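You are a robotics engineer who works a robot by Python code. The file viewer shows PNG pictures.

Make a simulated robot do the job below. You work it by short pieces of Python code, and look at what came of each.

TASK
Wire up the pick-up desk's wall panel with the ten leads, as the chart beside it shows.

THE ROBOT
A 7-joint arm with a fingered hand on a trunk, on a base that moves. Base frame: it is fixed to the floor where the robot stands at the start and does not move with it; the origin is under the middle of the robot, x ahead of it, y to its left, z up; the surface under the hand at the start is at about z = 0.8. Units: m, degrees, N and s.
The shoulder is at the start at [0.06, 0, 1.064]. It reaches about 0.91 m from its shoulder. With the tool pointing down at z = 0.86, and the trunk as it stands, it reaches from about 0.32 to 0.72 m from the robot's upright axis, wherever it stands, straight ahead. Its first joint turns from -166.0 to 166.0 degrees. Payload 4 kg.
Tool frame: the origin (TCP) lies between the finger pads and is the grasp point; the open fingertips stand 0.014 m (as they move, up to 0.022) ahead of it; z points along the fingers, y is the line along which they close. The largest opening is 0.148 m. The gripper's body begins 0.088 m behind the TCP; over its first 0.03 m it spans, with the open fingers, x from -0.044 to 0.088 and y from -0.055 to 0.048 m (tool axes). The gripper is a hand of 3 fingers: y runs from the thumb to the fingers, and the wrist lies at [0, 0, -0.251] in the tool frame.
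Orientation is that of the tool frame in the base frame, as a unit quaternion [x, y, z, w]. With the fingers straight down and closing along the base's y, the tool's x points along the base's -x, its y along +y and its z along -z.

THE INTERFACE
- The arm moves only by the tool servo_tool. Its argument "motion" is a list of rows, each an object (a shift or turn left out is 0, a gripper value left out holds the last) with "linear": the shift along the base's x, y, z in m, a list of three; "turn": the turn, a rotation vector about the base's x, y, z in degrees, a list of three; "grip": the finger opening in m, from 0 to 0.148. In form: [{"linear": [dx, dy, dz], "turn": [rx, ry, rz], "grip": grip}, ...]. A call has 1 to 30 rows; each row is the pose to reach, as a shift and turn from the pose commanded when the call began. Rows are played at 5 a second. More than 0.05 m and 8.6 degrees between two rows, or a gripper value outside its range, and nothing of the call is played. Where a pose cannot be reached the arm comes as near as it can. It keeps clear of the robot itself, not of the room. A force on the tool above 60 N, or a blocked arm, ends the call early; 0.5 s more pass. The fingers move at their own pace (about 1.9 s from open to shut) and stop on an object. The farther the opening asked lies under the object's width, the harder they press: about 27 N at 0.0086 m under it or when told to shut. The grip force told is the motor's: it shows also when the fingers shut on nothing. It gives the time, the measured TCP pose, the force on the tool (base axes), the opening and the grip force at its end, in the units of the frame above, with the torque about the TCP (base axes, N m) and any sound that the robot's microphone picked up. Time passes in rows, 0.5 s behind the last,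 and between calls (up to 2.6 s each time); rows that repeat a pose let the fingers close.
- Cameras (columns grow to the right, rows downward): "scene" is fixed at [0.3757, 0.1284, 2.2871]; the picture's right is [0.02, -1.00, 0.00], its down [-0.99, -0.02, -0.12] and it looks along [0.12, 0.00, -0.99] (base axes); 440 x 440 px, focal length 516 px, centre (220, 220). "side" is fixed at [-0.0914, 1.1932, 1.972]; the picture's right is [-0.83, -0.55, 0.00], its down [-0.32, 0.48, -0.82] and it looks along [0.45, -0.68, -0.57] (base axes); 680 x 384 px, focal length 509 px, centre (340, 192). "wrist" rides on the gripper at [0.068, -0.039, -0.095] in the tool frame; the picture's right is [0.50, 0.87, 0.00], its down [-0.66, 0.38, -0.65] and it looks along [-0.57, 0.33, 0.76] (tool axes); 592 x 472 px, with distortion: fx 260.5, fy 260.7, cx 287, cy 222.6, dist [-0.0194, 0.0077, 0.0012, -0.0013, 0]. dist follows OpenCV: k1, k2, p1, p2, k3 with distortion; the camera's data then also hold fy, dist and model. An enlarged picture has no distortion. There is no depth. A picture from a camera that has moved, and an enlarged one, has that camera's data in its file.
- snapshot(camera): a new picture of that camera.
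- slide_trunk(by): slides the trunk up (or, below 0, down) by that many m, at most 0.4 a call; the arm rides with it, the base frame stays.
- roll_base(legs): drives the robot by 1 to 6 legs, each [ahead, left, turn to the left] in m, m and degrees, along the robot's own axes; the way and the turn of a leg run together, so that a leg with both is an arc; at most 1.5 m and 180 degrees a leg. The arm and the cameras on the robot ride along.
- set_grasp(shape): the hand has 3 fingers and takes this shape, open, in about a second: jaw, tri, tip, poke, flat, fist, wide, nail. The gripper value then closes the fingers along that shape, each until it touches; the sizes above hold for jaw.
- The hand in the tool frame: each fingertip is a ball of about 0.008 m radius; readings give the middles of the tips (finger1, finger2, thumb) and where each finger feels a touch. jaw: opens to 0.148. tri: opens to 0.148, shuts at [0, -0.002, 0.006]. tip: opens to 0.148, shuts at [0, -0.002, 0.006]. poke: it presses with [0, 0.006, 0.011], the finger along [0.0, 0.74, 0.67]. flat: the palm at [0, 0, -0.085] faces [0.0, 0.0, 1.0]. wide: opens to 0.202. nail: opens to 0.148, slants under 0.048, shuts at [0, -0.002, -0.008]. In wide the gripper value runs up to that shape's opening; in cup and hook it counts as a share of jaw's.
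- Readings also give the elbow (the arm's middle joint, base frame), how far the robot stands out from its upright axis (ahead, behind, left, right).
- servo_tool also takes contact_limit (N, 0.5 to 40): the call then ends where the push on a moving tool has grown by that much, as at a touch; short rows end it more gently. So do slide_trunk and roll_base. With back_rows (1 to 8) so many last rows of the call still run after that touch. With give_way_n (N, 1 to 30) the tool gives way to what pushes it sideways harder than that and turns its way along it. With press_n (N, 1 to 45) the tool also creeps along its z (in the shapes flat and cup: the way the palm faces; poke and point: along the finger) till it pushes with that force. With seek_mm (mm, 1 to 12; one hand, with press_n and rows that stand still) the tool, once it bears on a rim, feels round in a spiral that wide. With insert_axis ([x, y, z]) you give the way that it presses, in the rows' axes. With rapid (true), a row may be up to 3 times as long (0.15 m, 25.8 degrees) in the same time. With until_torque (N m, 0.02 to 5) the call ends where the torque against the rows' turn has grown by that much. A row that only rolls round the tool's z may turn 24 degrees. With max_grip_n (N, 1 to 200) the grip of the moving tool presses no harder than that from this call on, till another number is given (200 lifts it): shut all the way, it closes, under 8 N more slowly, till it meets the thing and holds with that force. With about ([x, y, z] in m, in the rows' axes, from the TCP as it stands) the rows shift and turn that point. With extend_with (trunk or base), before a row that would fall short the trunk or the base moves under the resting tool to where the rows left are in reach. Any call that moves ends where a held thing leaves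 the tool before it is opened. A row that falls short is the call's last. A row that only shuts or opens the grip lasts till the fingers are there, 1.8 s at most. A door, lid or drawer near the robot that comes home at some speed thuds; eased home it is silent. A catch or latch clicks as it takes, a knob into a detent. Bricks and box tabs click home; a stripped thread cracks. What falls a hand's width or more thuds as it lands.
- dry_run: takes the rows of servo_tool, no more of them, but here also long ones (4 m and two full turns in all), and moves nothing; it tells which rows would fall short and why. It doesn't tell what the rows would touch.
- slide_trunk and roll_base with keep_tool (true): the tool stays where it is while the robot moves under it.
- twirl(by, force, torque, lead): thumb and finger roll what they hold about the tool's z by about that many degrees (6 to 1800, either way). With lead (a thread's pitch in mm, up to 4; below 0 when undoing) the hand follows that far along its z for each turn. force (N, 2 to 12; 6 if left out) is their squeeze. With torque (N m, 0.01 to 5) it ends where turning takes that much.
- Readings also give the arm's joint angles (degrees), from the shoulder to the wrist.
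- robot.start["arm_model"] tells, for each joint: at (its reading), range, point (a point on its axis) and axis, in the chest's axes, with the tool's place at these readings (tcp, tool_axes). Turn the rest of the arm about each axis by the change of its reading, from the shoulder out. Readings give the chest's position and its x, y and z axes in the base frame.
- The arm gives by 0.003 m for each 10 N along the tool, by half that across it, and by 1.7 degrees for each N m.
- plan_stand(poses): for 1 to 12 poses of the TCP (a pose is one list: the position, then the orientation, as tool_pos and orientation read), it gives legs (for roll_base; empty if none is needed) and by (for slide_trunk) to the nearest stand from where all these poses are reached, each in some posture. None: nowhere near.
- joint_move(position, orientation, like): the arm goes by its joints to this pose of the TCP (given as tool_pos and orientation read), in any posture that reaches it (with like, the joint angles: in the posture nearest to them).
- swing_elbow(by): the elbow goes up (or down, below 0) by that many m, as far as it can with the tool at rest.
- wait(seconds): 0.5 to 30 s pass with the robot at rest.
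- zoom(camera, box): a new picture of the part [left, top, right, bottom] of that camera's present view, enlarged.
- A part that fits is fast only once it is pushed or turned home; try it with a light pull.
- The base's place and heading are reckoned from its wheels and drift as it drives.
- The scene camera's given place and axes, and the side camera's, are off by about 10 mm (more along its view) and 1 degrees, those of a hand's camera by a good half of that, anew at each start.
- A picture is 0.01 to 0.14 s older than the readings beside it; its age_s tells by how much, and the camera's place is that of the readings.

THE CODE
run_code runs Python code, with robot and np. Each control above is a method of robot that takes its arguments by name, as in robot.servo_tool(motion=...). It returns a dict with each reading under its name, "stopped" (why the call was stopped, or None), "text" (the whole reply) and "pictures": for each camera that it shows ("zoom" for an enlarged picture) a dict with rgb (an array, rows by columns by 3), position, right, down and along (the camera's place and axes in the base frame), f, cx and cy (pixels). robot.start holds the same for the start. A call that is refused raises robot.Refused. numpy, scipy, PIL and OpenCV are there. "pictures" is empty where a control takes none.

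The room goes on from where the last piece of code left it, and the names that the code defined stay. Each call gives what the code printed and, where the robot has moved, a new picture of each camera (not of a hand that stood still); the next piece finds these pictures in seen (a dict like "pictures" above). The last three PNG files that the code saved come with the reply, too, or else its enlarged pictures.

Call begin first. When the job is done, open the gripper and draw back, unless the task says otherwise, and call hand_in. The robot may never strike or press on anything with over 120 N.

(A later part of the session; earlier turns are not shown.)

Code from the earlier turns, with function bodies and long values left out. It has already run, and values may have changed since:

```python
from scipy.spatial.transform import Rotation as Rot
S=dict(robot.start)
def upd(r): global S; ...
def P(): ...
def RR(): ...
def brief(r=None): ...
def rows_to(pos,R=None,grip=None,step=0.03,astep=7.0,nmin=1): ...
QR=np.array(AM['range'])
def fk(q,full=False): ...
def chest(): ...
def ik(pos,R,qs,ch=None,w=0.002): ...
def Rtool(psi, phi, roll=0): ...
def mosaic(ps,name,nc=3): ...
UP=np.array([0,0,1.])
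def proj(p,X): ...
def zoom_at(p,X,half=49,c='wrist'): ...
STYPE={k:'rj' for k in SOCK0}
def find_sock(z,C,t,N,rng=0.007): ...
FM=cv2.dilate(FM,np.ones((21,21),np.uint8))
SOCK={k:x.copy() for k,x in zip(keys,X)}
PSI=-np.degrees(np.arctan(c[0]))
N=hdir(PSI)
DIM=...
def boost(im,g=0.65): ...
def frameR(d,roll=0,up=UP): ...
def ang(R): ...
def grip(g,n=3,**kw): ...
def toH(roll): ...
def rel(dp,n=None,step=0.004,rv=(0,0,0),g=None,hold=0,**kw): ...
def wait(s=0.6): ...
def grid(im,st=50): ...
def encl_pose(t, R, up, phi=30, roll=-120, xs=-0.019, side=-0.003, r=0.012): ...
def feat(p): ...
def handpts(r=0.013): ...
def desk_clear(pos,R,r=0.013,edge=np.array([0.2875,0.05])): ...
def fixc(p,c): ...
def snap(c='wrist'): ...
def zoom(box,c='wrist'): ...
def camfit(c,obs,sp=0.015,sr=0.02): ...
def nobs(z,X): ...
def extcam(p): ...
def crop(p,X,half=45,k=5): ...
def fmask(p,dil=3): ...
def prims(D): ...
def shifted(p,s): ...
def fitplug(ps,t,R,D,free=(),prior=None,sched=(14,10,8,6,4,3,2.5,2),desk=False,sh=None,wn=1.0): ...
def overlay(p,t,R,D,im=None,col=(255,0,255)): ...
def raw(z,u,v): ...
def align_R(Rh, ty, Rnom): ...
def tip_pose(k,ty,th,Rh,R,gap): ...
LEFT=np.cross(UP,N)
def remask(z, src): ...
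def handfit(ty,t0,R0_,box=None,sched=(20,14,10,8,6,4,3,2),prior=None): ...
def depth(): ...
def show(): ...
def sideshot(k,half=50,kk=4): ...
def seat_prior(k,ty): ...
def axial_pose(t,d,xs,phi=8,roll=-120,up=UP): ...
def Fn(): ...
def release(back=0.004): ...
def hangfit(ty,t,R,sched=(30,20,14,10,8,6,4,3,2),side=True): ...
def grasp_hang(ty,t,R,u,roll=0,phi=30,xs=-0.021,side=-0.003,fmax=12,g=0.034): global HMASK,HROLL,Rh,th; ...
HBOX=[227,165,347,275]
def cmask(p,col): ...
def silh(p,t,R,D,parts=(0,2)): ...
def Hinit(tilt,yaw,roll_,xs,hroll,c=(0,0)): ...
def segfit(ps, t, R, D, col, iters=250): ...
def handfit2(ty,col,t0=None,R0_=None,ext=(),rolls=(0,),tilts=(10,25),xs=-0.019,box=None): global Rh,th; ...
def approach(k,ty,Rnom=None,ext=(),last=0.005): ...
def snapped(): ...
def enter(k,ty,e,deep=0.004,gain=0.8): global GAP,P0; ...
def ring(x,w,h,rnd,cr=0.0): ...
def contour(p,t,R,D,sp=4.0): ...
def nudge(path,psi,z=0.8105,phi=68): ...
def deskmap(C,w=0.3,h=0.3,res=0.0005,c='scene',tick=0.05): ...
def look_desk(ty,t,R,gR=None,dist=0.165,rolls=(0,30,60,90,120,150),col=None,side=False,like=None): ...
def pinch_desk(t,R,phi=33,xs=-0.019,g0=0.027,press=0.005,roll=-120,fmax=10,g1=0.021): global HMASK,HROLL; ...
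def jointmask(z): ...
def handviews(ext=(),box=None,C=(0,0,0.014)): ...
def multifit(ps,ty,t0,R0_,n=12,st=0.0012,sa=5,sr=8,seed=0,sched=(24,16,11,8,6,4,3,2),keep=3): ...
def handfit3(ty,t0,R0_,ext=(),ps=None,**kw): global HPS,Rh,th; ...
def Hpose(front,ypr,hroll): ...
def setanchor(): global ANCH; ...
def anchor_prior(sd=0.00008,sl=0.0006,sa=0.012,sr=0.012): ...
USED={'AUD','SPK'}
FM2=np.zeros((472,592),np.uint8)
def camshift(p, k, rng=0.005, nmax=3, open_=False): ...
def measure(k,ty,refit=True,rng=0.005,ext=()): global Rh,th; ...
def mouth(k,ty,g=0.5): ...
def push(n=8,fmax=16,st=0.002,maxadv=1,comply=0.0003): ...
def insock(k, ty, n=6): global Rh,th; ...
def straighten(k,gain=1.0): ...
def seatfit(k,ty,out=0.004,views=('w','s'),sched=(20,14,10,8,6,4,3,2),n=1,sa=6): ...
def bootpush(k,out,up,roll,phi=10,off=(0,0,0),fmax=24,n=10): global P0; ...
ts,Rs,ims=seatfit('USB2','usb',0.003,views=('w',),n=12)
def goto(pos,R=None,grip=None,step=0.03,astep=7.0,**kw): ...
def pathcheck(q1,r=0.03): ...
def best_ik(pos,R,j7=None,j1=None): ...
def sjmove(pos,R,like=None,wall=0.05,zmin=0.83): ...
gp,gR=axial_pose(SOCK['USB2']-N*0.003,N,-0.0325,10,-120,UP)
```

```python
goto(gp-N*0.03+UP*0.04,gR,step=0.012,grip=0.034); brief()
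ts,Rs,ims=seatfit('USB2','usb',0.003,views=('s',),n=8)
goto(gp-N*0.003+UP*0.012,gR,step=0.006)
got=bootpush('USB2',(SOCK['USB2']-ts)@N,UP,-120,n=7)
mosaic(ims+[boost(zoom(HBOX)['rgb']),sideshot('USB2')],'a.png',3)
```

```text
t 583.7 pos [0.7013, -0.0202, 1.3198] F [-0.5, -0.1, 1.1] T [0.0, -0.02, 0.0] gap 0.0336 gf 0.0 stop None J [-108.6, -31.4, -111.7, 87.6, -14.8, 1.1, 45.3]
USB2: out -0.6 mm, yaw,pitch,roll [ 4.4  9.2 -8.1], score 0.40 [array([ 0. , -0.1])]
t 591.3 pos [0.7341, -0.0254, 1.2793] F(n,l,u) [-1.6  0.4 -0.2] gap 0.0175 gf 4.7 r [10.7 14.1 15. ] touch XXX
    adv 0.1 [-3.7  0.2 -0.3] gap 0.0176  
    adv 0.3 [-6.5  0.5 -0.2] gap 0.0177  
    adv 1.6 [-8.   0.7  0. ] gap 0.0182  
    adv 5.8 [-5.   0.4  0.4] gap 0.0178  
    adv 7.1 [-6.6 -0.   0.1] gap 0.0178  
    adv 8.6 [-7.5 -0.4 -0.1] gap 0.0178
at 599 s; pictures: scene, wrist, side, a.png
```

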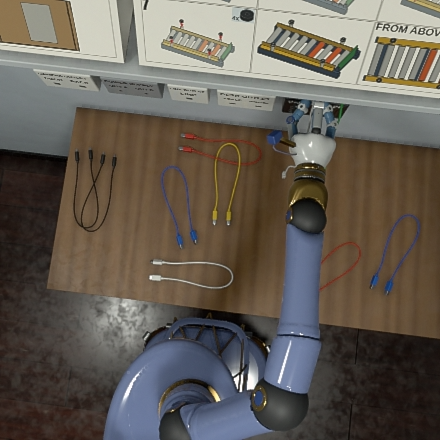

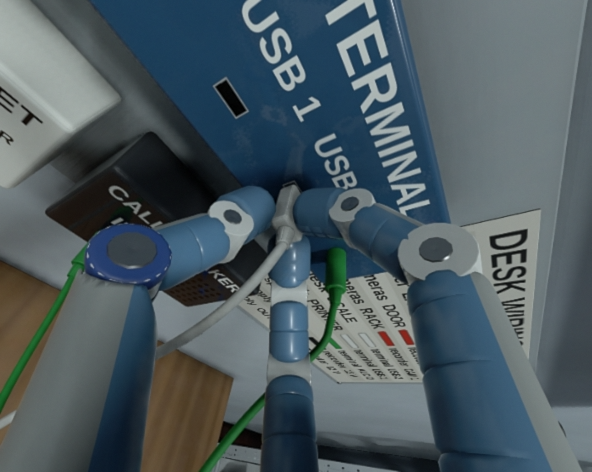

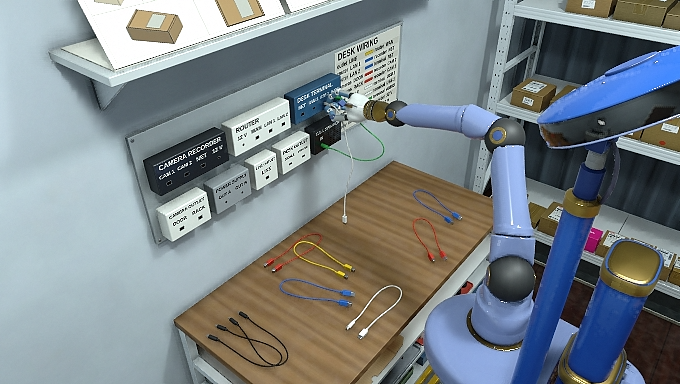

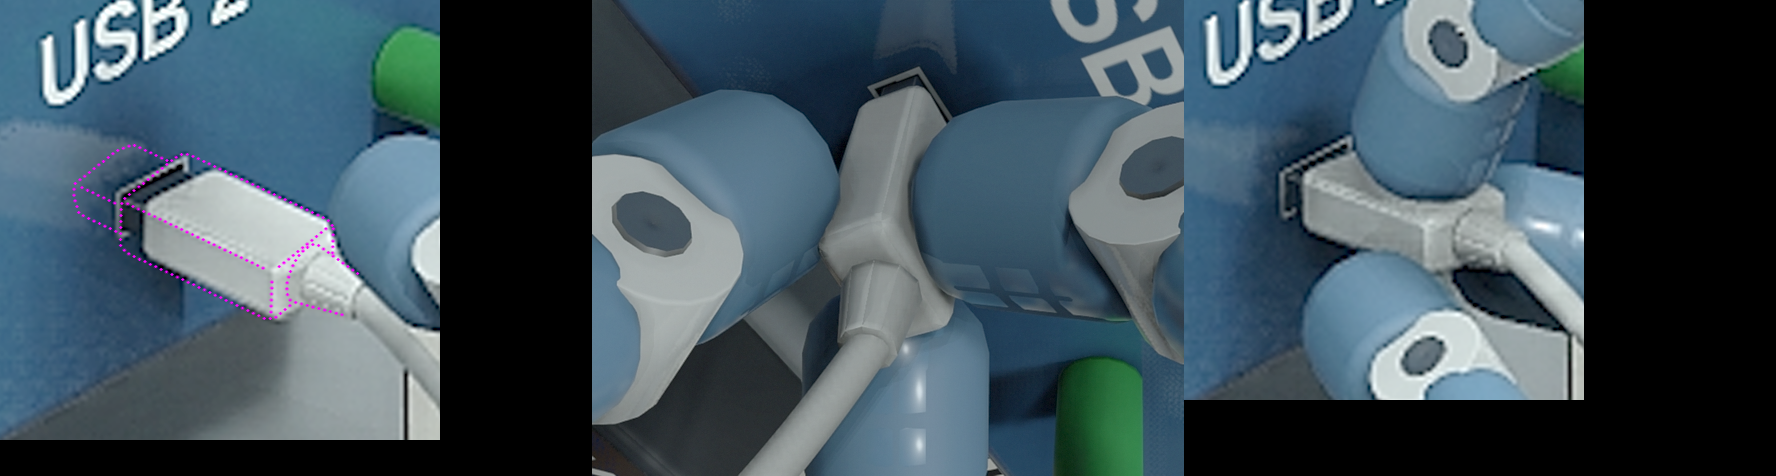

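```python
rel(-N*0.002-UP*0.002,n=2,hold=1); grip(0,3,max_grip_n=20); show(); P0=P(); ims=[sideshot('USB2')]
for i in range(5):
    got=push(1,22,st=0.002,comply=0); ims.append(sideshot('USB2'))
    if got or Fn()>20: break
mosaic(ims,'a.png',3)
```

```text
t 600.0 pos [0.7427, -0.0279, 1.2785] F(n,l,u) [-3.6 -0.7  0.2] gap 0.0176 gf 20.0 r [11.2  9.  12.9] touch XXX
    adv 0.3 [-6.3 -1.5  0.1] gap 0.0176  
    adv 0.7 [-10.1  -2.3   0.2] gap 0.0177  
    adv 1.0 [-13.4  -2.4  -0.2] gap 0.0178  
    adv 0.9 [-17.3  -1.9   0. ] gap 0.0177  
    adv 1.4 [-21.   -2.   -0.3] gap 0.0178
at 605 s; pictures: scene, wrist, side, a.png
```

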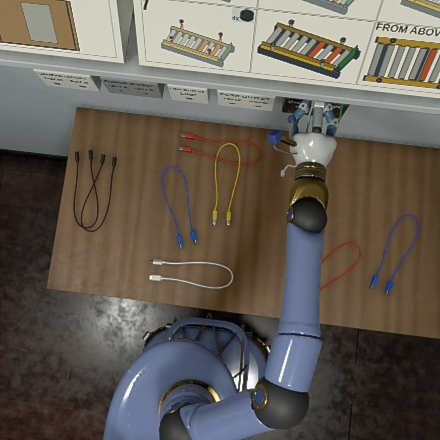

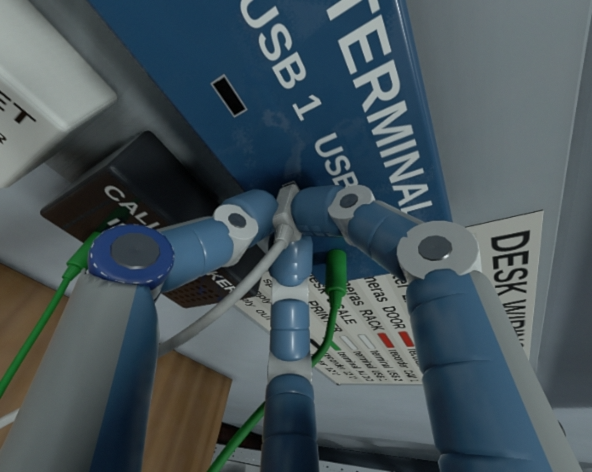

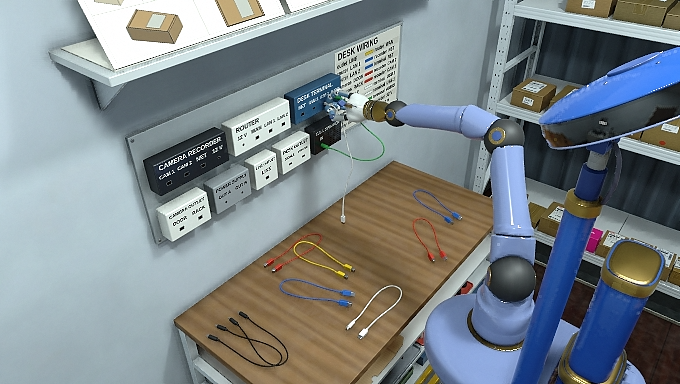

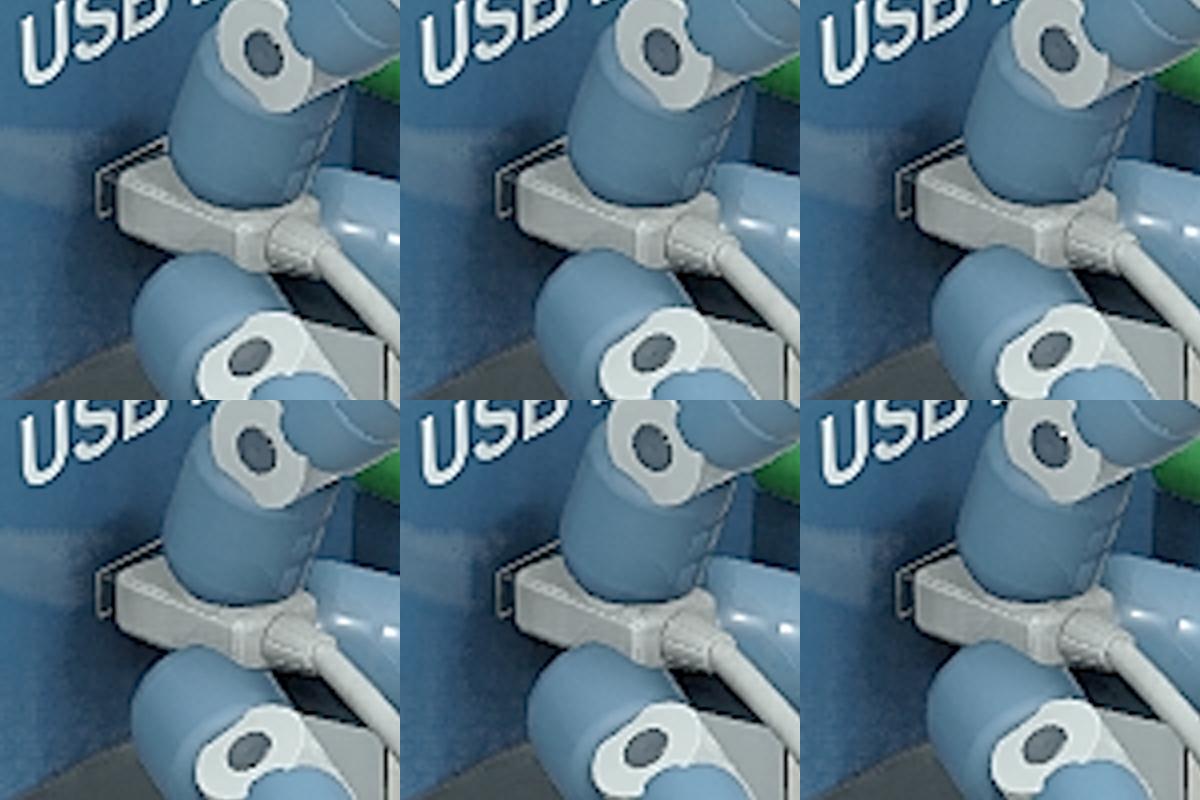

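```python
rel(-N*0.008,step=0.002,hold=2); show()
def seatviews(k):
    p=snap(); dl,js,_,b=camshift(p,k); z=zoom_at(p,SOCK[k]-N*0.014,62); z['position']=z['position']+dl; z['mask']=fmask(z)*0
    print('cam',np.round(np.array([dl@N,dl@LEFT,dl[2]])*1000,1),js,round(float(b),2))
    e=crop(zoom_at(snap('side'),SOCK[k],57,'side'),SOCK[k]-N*0.012,55,4); return [z,e]
ps=seatviews('USB2')
mosaic([overlay(p,SOCK['USB2']-N*0.004,frameR(N),DIM['usb']) for p in ps],'a.png',2)
```

```text
t 606.3 pos [0.7432, -0.028, 1.2782] F(n,l,u) [-6.5 -1.1  0.2] gap 0.018 gf 20.0 r [12.2  7.5 12.5] touch XXX
cam [-0.2  0.5 -0.5] ['USB2', 'USB1'] 0.15
at 606 s; pictures: scene, wrist, side, a.png
```

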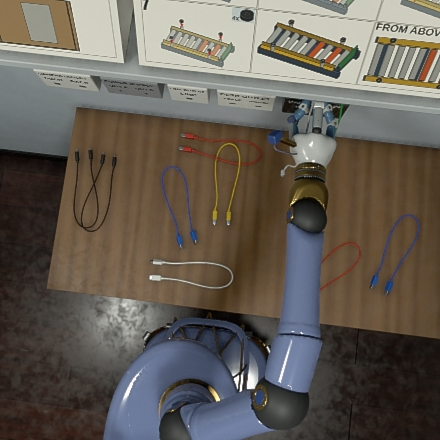

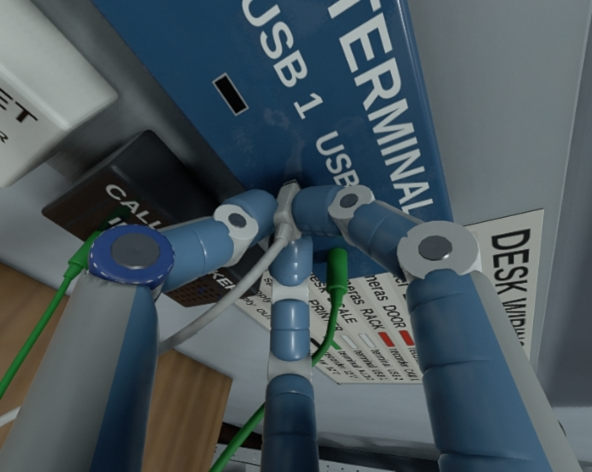

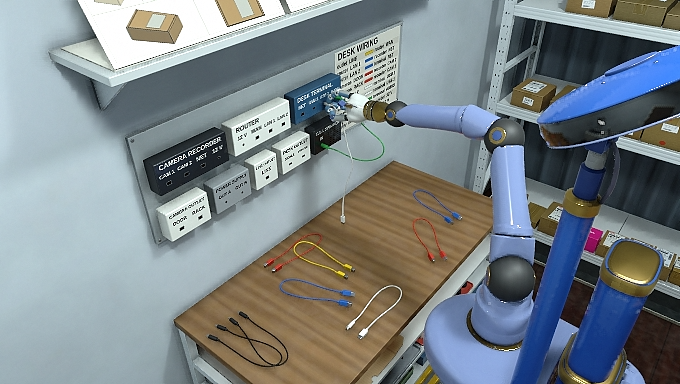

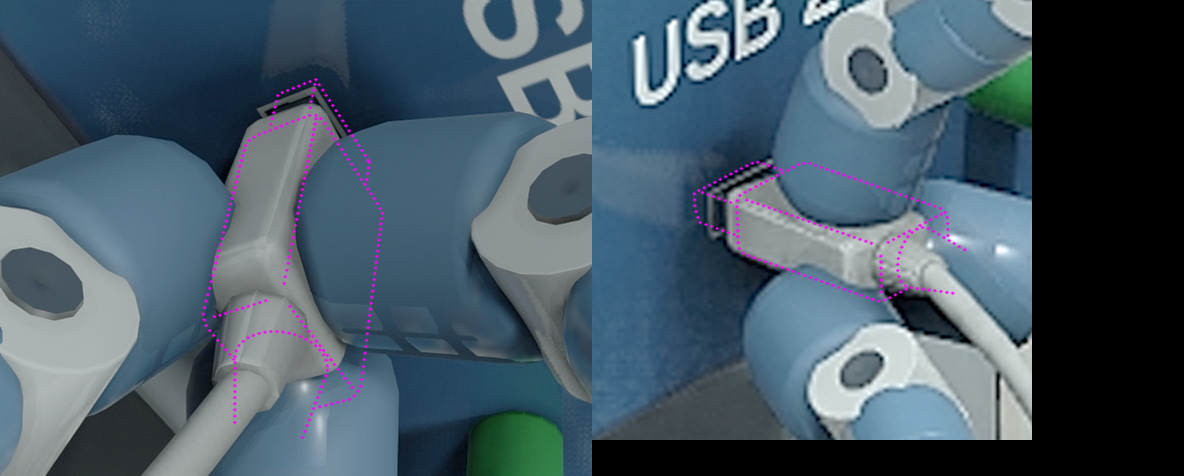

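```python
def seatfit2(k,ty,out=0.003,ps=None,n=12,sa=5,masks=True):
    ps=ps or seatviews(k)
    if masks:
        for p in ps:
            if p.get('mask') is None or not p['mask'].any(): p['mask']=np.zeros(p['rgb'].shape[:2],np.uint8)
    rg=np.random.default_rng(0); res=[]; sp=seat_prior(k,ty)
    pr=lambda t,R:np.r_[sp(t,R),R[2,1]/0.03]
    for i in range(n):
        R=frameR(N)@Rot.from_rotvec(np.radians(rg.normal(size=3)*[0,sa,sa])*(i>0)).as_matrix(); o=max(0,out+rg.normal()*0.0012*(i>0))
        t,R,D,sco=fitplug(ps,SOCK[k]-R[:,0]*o,R,DIM[ty],sched=(16,12,8,6,4,3,2),sh=[0.0003,0.0001][:len(ps)],prior=pr,wn=0.0); res.append((sco,t,R,[p['SH'].copy() for p in ps]))
    res.sort(key=lambda r:-r[0])
    for sco,t,R,SH in res[:2]: print('%s: out %.1f mm, ypr %s, score %.2f'%(k,(SOCK[k]-t)@N*1000,np.round(ang(R)-[PSI,0,0],1),sco),[np.round(s_*1000,1) for s_ in SH])
    sco,t,R,SH=res[0]
    for p,s_ in zip(ps,SH): p['SH']=s_
    return t,R,[overlay(p,t,R,DIM[ty]) for p in ps]
ts,Rs,ims=seatfit2('USB2','usb',0.003,ps,n=16,sa=6); mosaic(ims,'a.png',2)
```

```text
USB2: out 2.7 mm, ypr [-6.   0.6 -2.6], score 0.31 [array([0.2, 0.1]), array([-0.1,  0.1])]
USB2: out 4.0 mm, ypr [-10.4  -5.3   5.1], score 0.27 [array([ 0.2, -0.3]), array([ 0., -0.])]
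at 606 s; pictures: a.png
```

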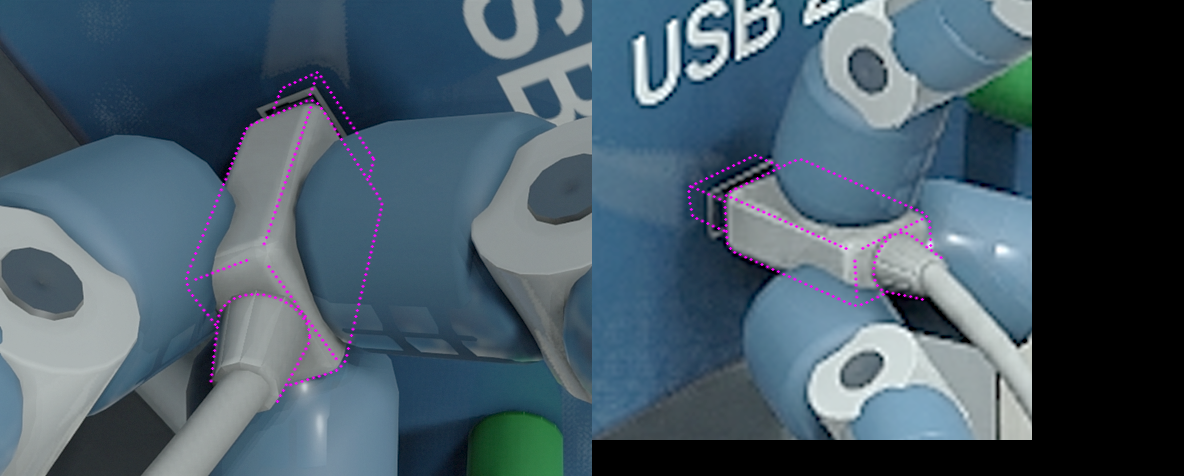

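```python
def swing(k,yaw=0,pitch=0,roll=0):
    rv=np.radians(yaw)*UP-np.radians(pitch)*LEFT+np.radians(roll)*N; A=Rot.from_rotvec(rv); c=SOCK[k]
    rel(A.apply(P()-c)-(P()-c),rv=np.degrees(rv),n=3,hold=2); show()
swing('USB2',7,1); P0=P(); ims=[sideshot('USB2')]
for i in range(5):
    got=push(1,22,st=0.002,comply=0.0003); ims.append(sideshot('USB2'))
    if got or Fn()>20: break
mosaic(ims,'a.png',3)
```

```text
t 607.4 pos [0.744, -0.0317, 1.2776] F(n,l,u) [-4.8  0.3  1.3] gap 0.0175 gf 20.3 r [12.   6.2 12.5] touch XXX
    adv 0.2 [-6.9 -1.  -0.2] gap 0.0175  
    adv 1.5 [-11.2  -0.4  -0.2] gap 0.0176  
    adv 2.0 [-15.9  -0.8  -0.2] gap 0.0177  
    adv 1.6 [-18.6  -0.2  -0.5] gap 0.0176  
    adv 2.2 [-20.1  -0.4   0.3] gap 0.0176
at 613 s; pictures: scene, wrist, side, a.png
```

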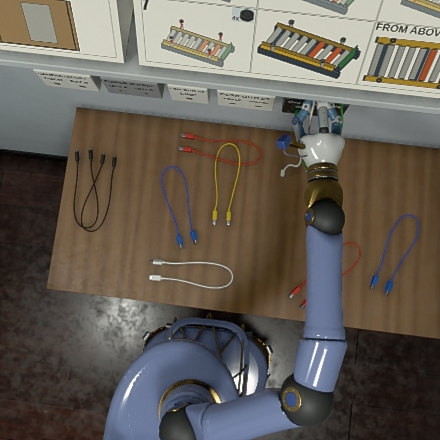

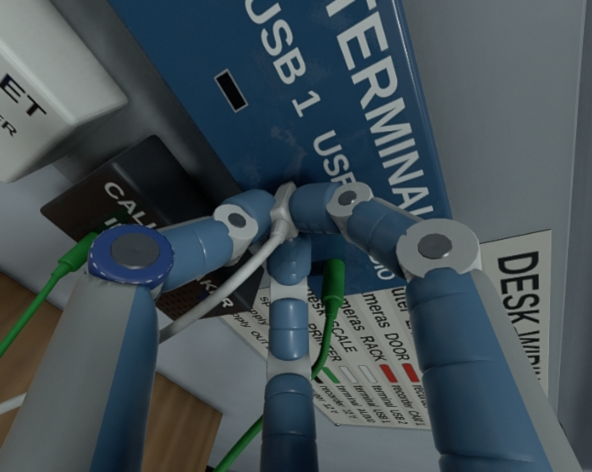

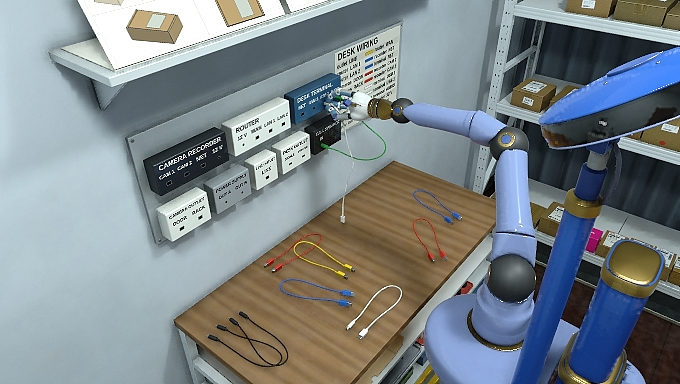

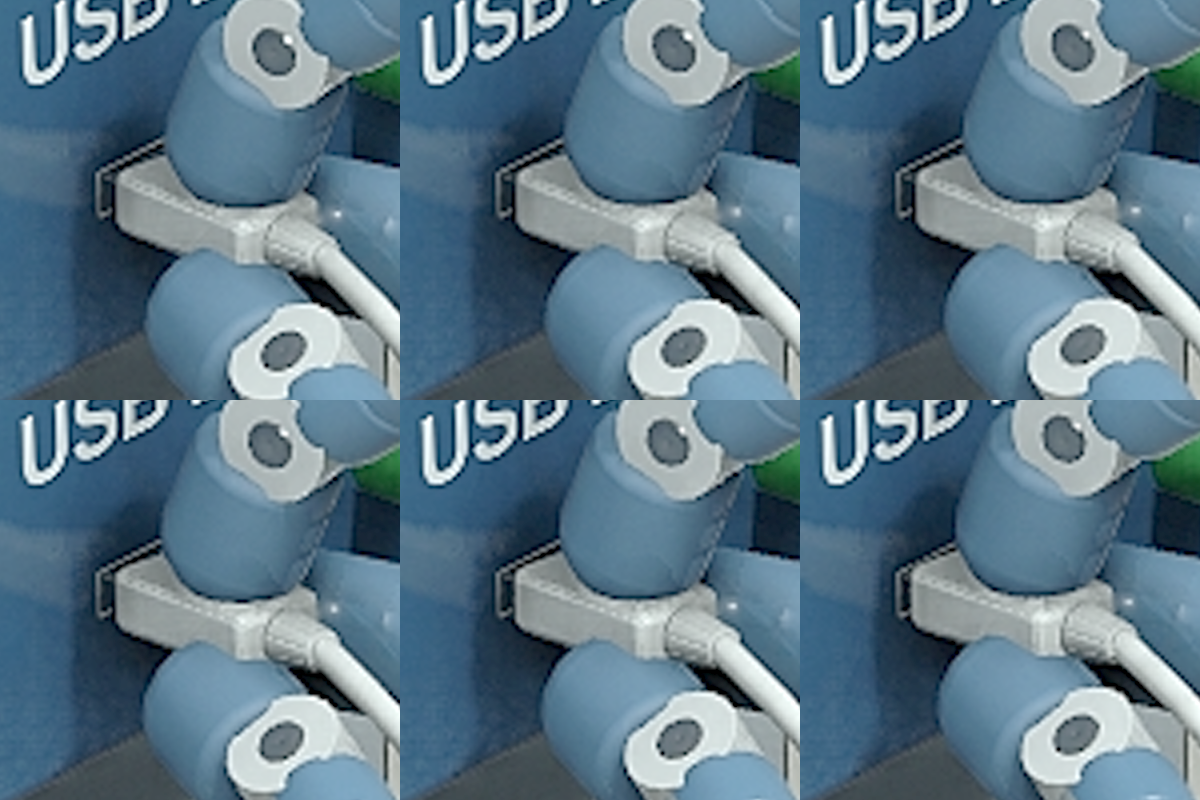

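```python
rel(-N*0.0095,step=0.002,hold=2); show(); ims=[sideshot('USB2')]
grip(0.03,4,max_grip_n=200); wait(0.5); show(); ims.append(sideshot('USB2'))
ts,Rs,im2=seatfit2('USB2','usb',0.003,n=16,sa=6); mosaic(ims+im2,'a.png',2)
```

```text
t 614.9 pos [0.7454, -0.0308, 1.2783] F(n,l,u) [-2.5 -1.5 -0.1] gap 0.0175 gf 19.6 r [12.1  7.1 12.5] touch XXX
t 617.0 pos [0.7468, -0.0301, 1.2782] F(n,l,u) [-0.3  0.3 -0.2] gap 0.03 gf 0.0 r [23.5 23.  22.7] touch ---
cam [ 7.8 -0.4 -6.7] ['USB2', 'USB1'] 0.13
USB2: out 2.2 mm, ypr [-6.  -1.   0.6], score 0.33 [array([ 0.2, -0.3]), array([0., 0.])]
USB2: out 2.3 mm, ypr [-6.2 -1.2  1.2], score 0.32 [array([-0.1, -0.1]), array([ 0., -0.])]
at 617 s; pictures: scene, wrist, side, a.png
```

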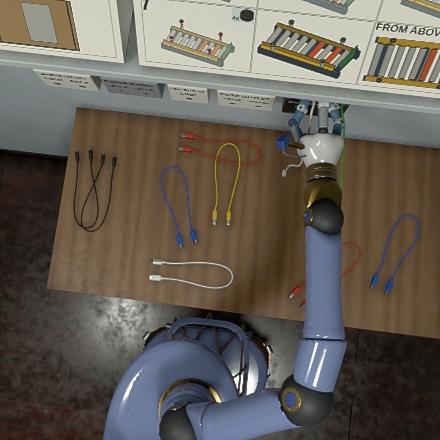

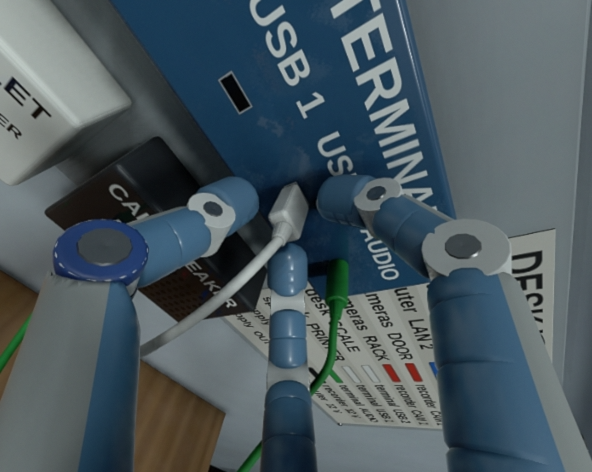

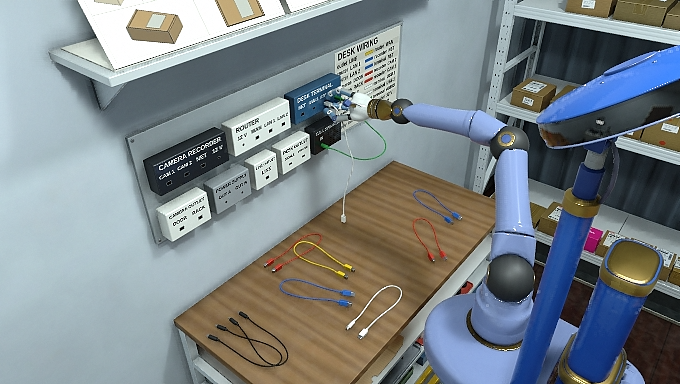

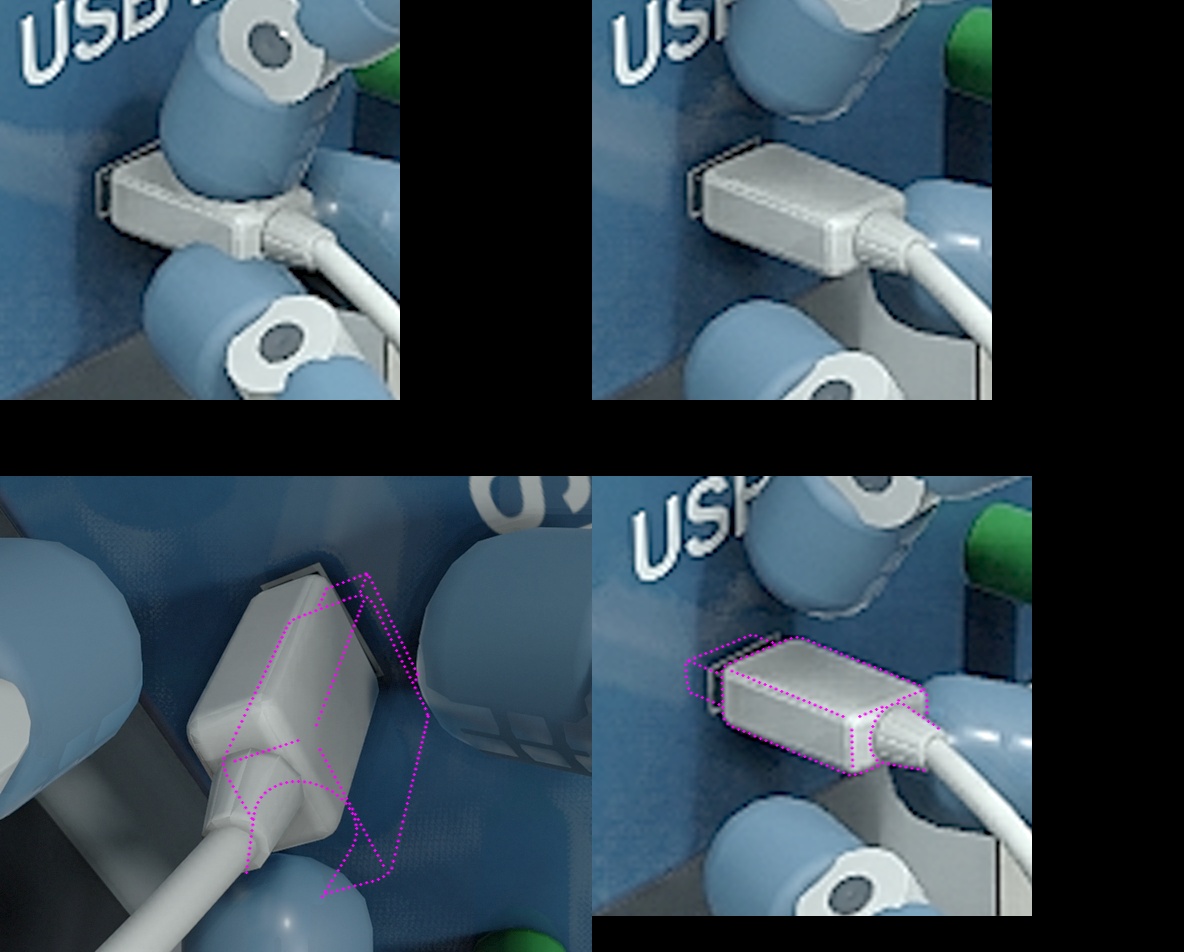

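```python
def camshift(p,k,rng=0.005,nmax=3,open_=False):
    obs=[]; cand=sorted([j for j in SOCK if j not in USED and j!=k],key=lambda j:np.linalg.norm(SOCK[j]-SOCK[k])); zk=None
    for j in [k]+cand[:7]:
        u,v,d=proj(p,SOCK[j])[0]
        if j!=k and (d<0.03 or not(35<u<557 and 30<v<440) or (FM if open_ else FM2)[int(v),int(u)]): continue
        z=zoom_at(p,SOCK[j]); X,b,_=find_sock(z,SOCK[j],STYPE[j],N,rng)
        if j==k: zk,Xk,bk=z,X,b
        if b>(0.4 if j==k else 0.55): obs.append((j,X))
        if len(obs)>nmax: break
    o=np.array(p['position']); A=np.eye(3)/0.001**2; bb=np.zeros(3)
    for j,X in obs:
        d=(X-o)/np.linalg.norm(X-o); M=(np.eye(3)-np.outer(d,d))/(0.00008 if j==k else 0.00015)**2; A+=M; bb+=M@(SOCK[j]-o)
    return np.linalg.solve(A,bb),[j for j,_ in obs],zk,bk
gp,gR=axial_pose(SOCK['USB2']-N*0.002,N,-0.021,10,-120,UP); gR=Rot.from_rotvec(-UP*np.radians(8))*gR
goto(gp+UP*0.010+LEFT*0.003,gR,step=0.003,astep=4,contact_limit=4); show(); ims=[sideshot('USB2')]
for i in range(5):
    rel(-LEFT*0.0022,n=2,hold=2); show(); ims.append(sideshot('USB2'))
    if np.array(S['mean force'])@LEFT>4.5: break
mosaic(ims,'a.png',3)
```

```text
near joint limit [-135.3  -27.3 -143.8   84.1   -3.6   -6.2   47.9]
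t 619.3 pos [0.7435, -0.0248, 1.2886] F(n,l,u) [-0.  -0.6 -0.4] gap 0.0299 gf 0.1 r [23.5 23.  22.7] touch ---
t 620.2 pos [0.744, -0.0283, 1.2891] F(n,l,u) [ 0.3 -0.4 -0.4] gap 0.0299 gf 0.0 r [23.5 23.  22.7] touch ---
t 621.1 pos [0.7427, -0.03, 1.2892] F(n,l,u) [-0.6  0.1  0.1] gap 0.0299 gf 0.1 r [23.5 23.  22.7] touch ---
t 622.2 pos [0.7428, -0.0308, 1.2892] F(n,l,u) [-0.2  0.6 -0.5] gap 0.0299 gf 0.0 r [23.5 23.  23.3] touch --X
t 623.5 pos [0.7416, -0.0335, 1.2887] F(n,l,u) [ 0.5  1.7 -0.3] gap 0.029 gf 0.1 r [23.5 23.  23.1] touch --X
t 624.4 pos [0.7419, -0.0353, 1.288] F(n,l,u) [-0.7  2.1 -0.3] gap 0.0307 gf 0.0 r [23.5 23.  23.3] touch --X
at 624 s; pictures: scene, wrist, side, a.png
```

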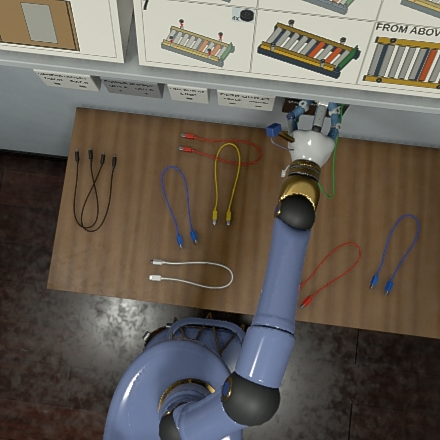

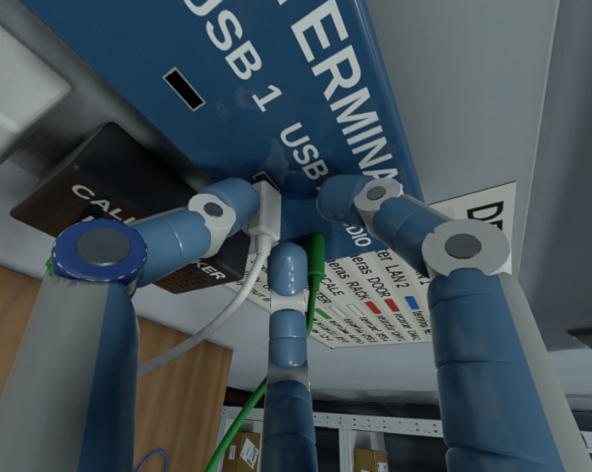

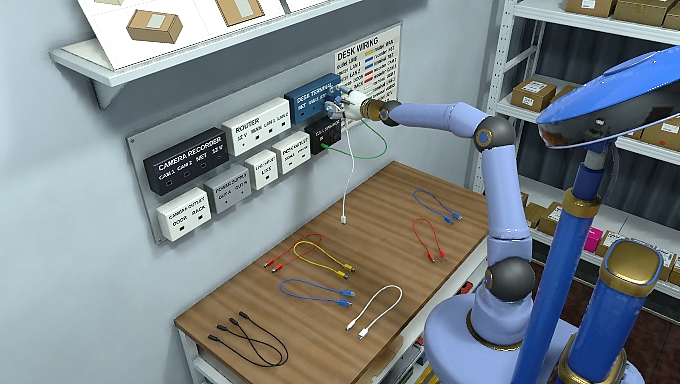

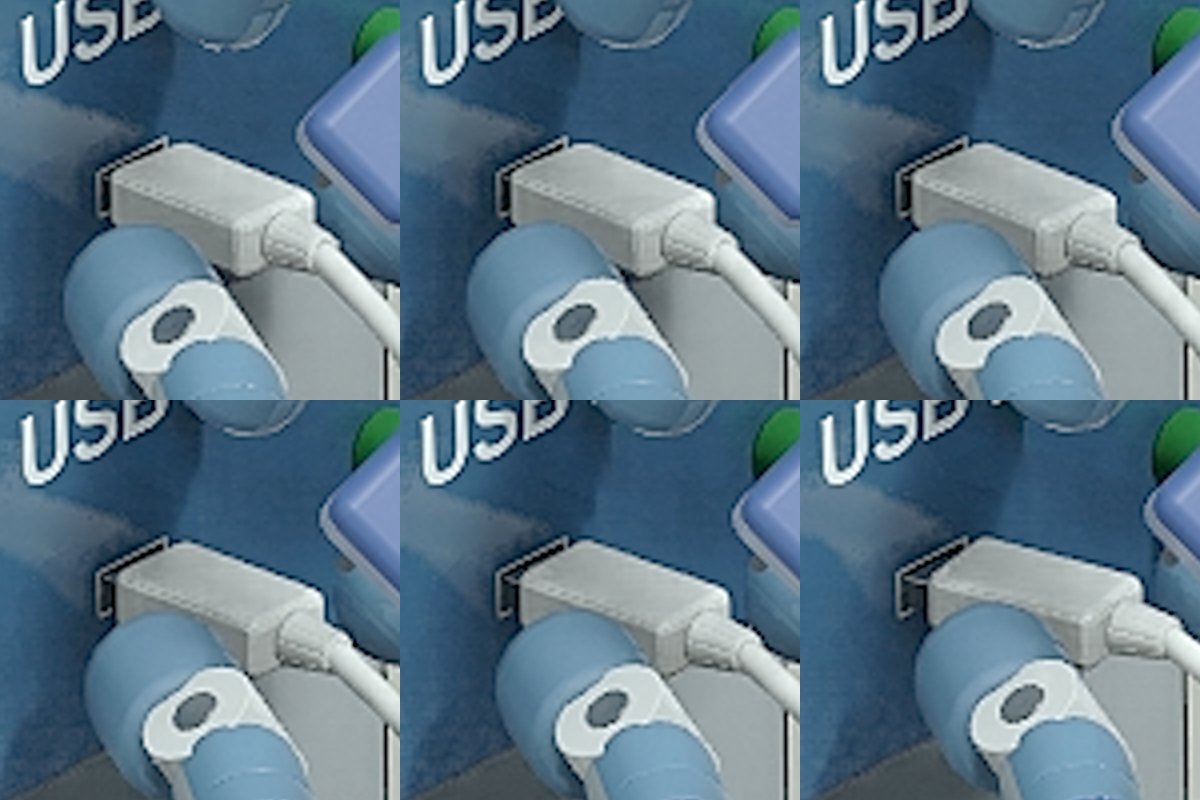

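```python
rel(LEFT*0.008,step=0.002,hold=1); rel(-UP*0.008-N*0.006,step=0.002,hold=1); show(); print(S['joint angles'])
ts,Rs,im2=seatfit2('USB2','usb',0.004,n=16,sa=7); mosaic(im2,'a.png',2)
```

```text
t 627.8 pos [0.7369, -0.0283, 1.2819] F(n,l,u) [ 0.1 -1.1  0.5] gap 0.0304 gf 0.0 r [23.5 23.  23.3] touch ---
[-132.9, -27.1, -141.8, 86.5, -4.1, -7.8, 47.6]
cam [ 0.6  0.9 -0. ] ['USB2', 'USB1'] 0.68
USB2: out 2.2 mm, ypr [11.5  3.3 -0.1], score 0.46 [array([ 0.1, -0.3]), array([-0.,  0.])]
USB2: out 2.5 mm, ypr [9.1 1.9 0.9], score 0.45 [array([ 0.1, -0.3]), array([-0.,  0.])]
at 628 s; pictures: scene, wrist, side, a.png
```

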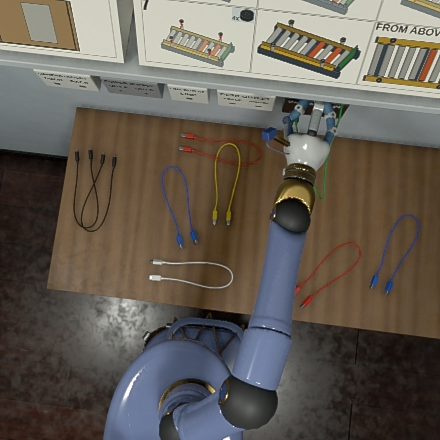

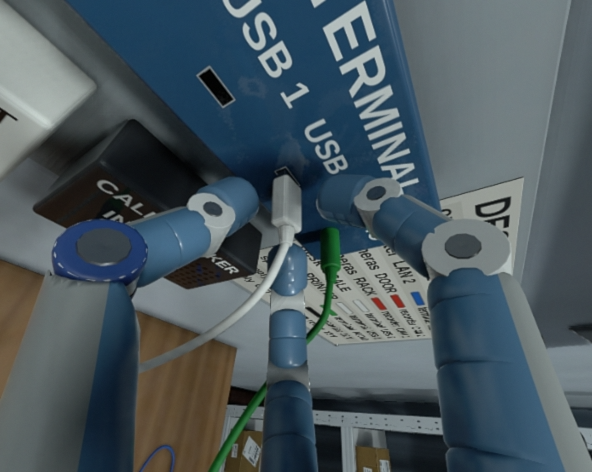

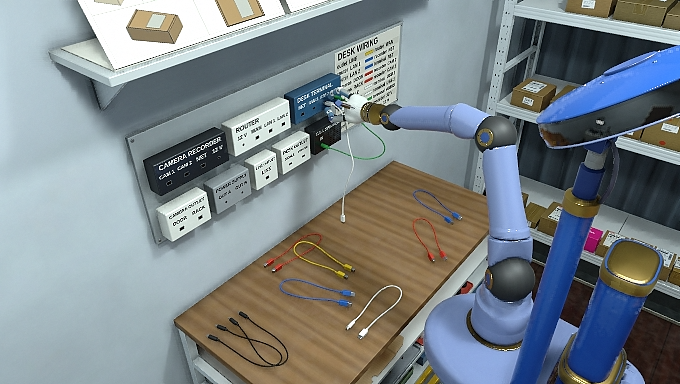

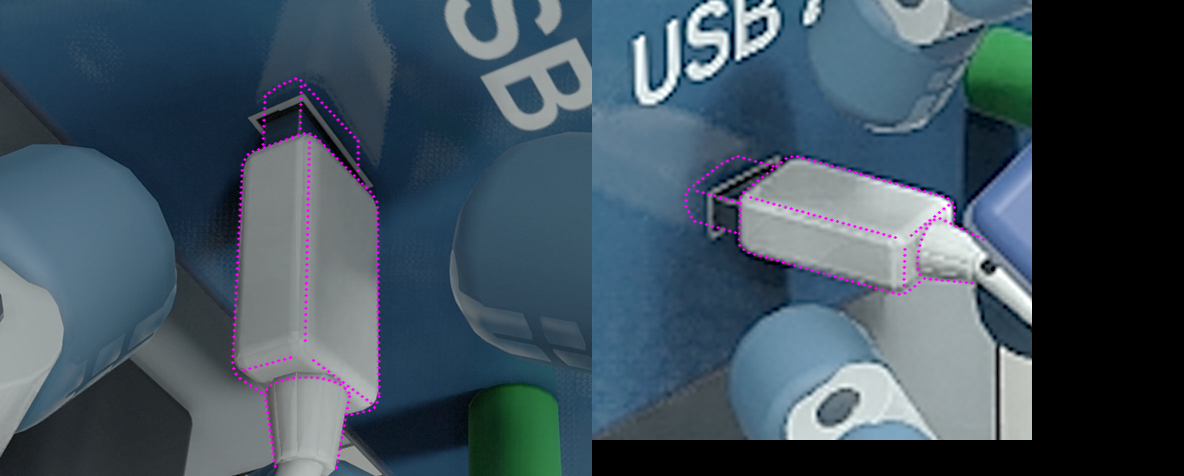

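```python
gp,gR=axial_pose(SOCK['USB2']-N*0.0023-LEFT*0.0007,N,-0.0335,10,-120,UP)
goto(gp,gR,step=0.003,astep=4,contact_limit=4); wait(0.5); print(P()-gp)
grip(0.016,2); grip(0.008,3); grip(0,5,max_grip_n=8); show(); P0=P()
ts,Rs,im2=seatfit2('USB2','usb',0.0023,n=8,sa=4); mosaic(im2,'a.png',2)
```

```text
[ 0.0004  0.0013 -0.0004]
t 633.3 pos [0.7296, -0.0277, 1.2809] F(n,l,u) [-2.2 -0.6  0.3] gap 0.0079 gf 8.1 r [8.  9.1 8.8] touch XXX
cam [-0.5 -0.7 -0.9] ['USB2', 'USB1'] 0.77
USB2: out 1.1 mm, ypr [-1.2  1.5 -0.6], score 0.30 [array([0.1, 0.3]), array([-0.,  0.])]
USB2: out 2.8 mm, ypr [ 1.3  3.3 -1.1], score 0.28 [array([ 0.1, -0.1]), array([-0.,  0.])]
at 633 s; pictures: scene, wrist, side, a.png
```

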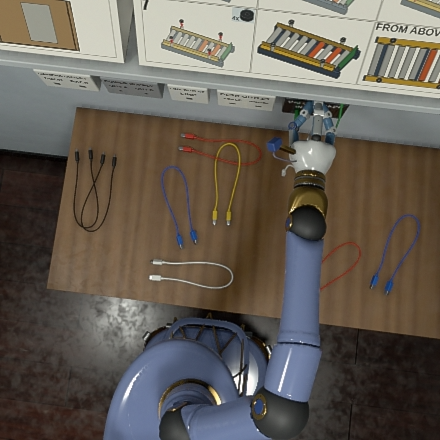

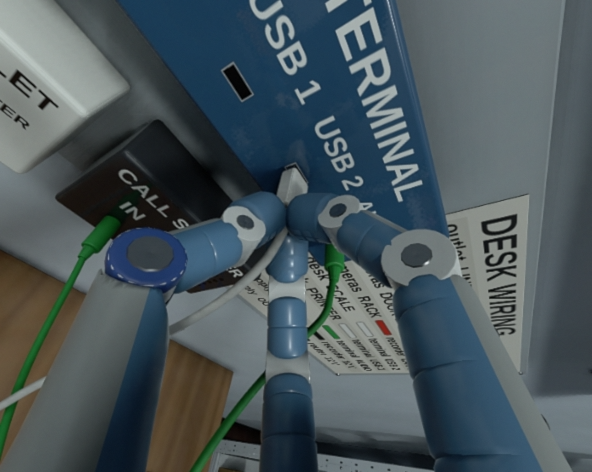

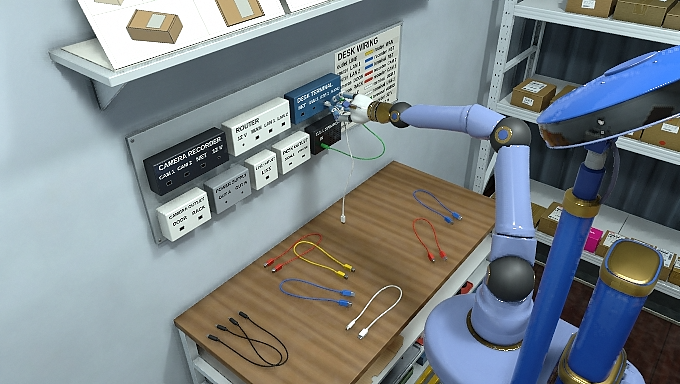

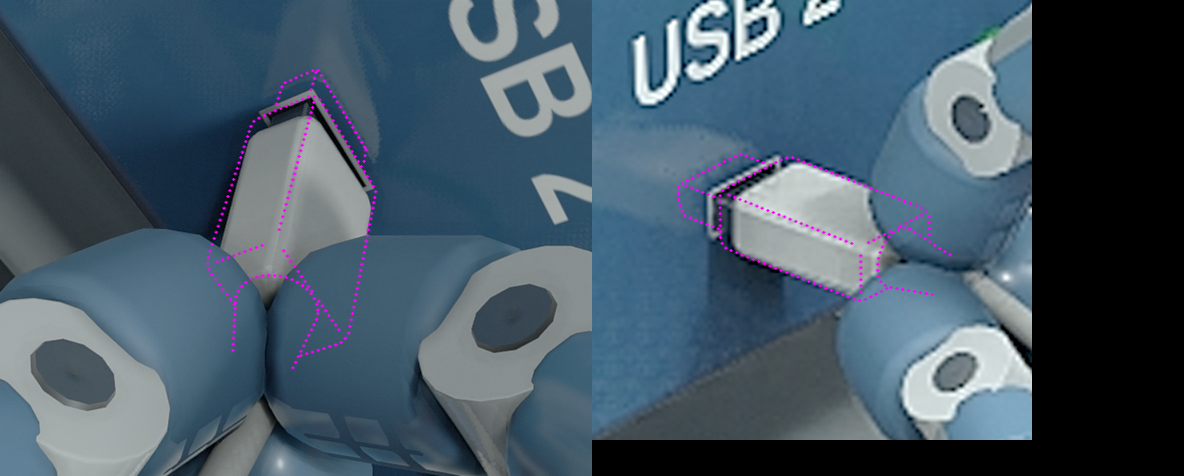

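```python
ims=[sideshot('USB2')]
for i in range(7):
    got=push(1,26,st=0.002,comply=0.0002); ims.append(sideshot('USB2'))
    if got or Fn()>24: break
mosaic(ims,'a.png',4)
```

```text
adv -0.1 [-6.7 -1.   0.2] gap 0.008  
    adv 0.1 [-9.4 -1.2  0.3] gap 0.0078  
    adv 1.7 [-11.3  -1.4   0.5] gap 0.0079 SNAP
at 637 s; pictures: scene, wrist, side, a.png
```

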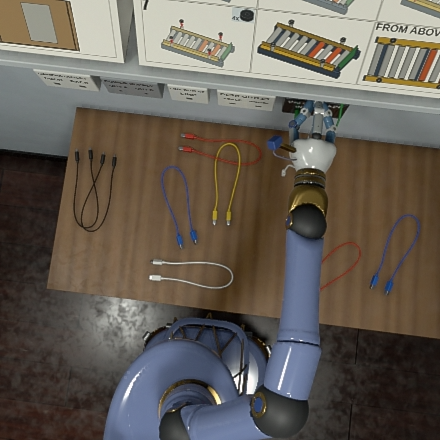

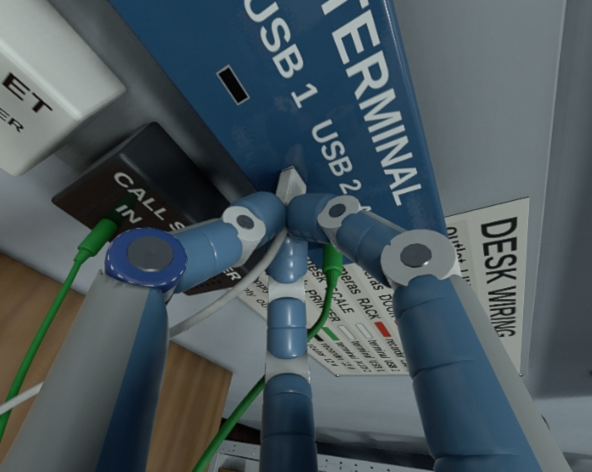

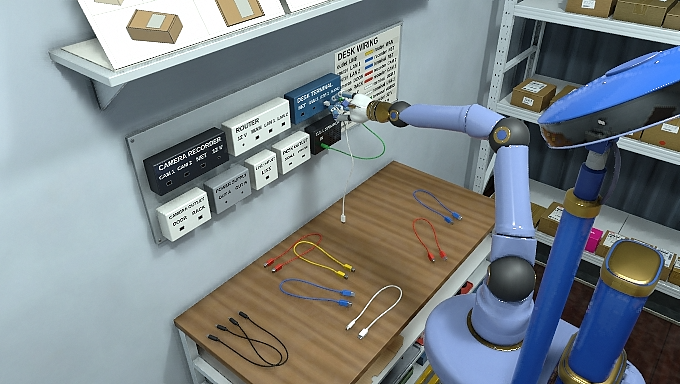

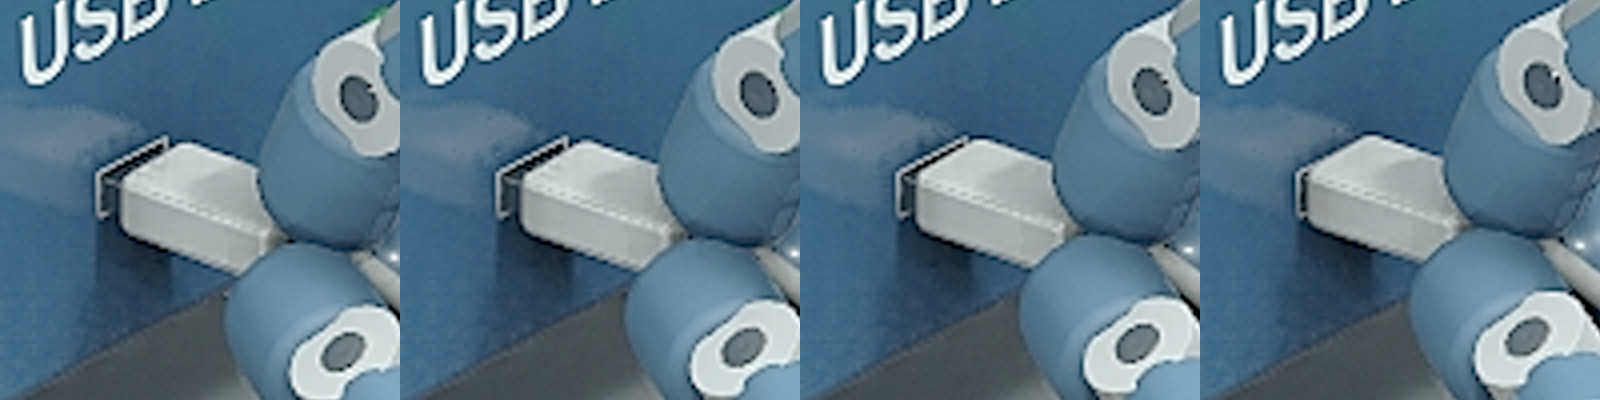

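```python
push(2,16,st=0.0015)
release(0.006); USED.add('USB2')
ts,Rs,ims=seatfit2('USB2','usb',0.0003,n=4,sa=2)
rel(-N*0.02+UP*0.03,step=0.008); rel(-N*0.07+UP*0.03+LEFT*0.08,step=0.012); wait(2)
zs1=zoom([315,190,375,235],'side'); zs2=zoom([262,150,322,210],'scene')
mosaic(ims+[zs1,zs2],'a.png',2)
```

```text
adv 1.9 [-14.1  -0.2  -0.6] gap 0.0085  
    adv 2.8 [-16.2   0.4  -1.3] gap 0.0085  
t 640.6 pos [0.7322, -0.0281, 1.2809] F(n,l,u) [-5.3  1.1  1.3] gap 0.0086 gf 7.8 r [6.8 9.3 9.6] touch XXX
cam [-0.1 -0.9 -0.1] ['USB1'] 0.12
USB2: out -1.0 mm, ypr [ 5.4  3.3 -2.2], score 0.42 [array([0.2, 0.4]), array([-0.,  0.])]
USB2: out -1.0 mm, ypr [ 5.4  3.3 -2.2], score 0.41 [array([0.2, 0.4]), array([-0.,  0.])]
at 650 s; pictures: scene, wrist, side, a.png
```

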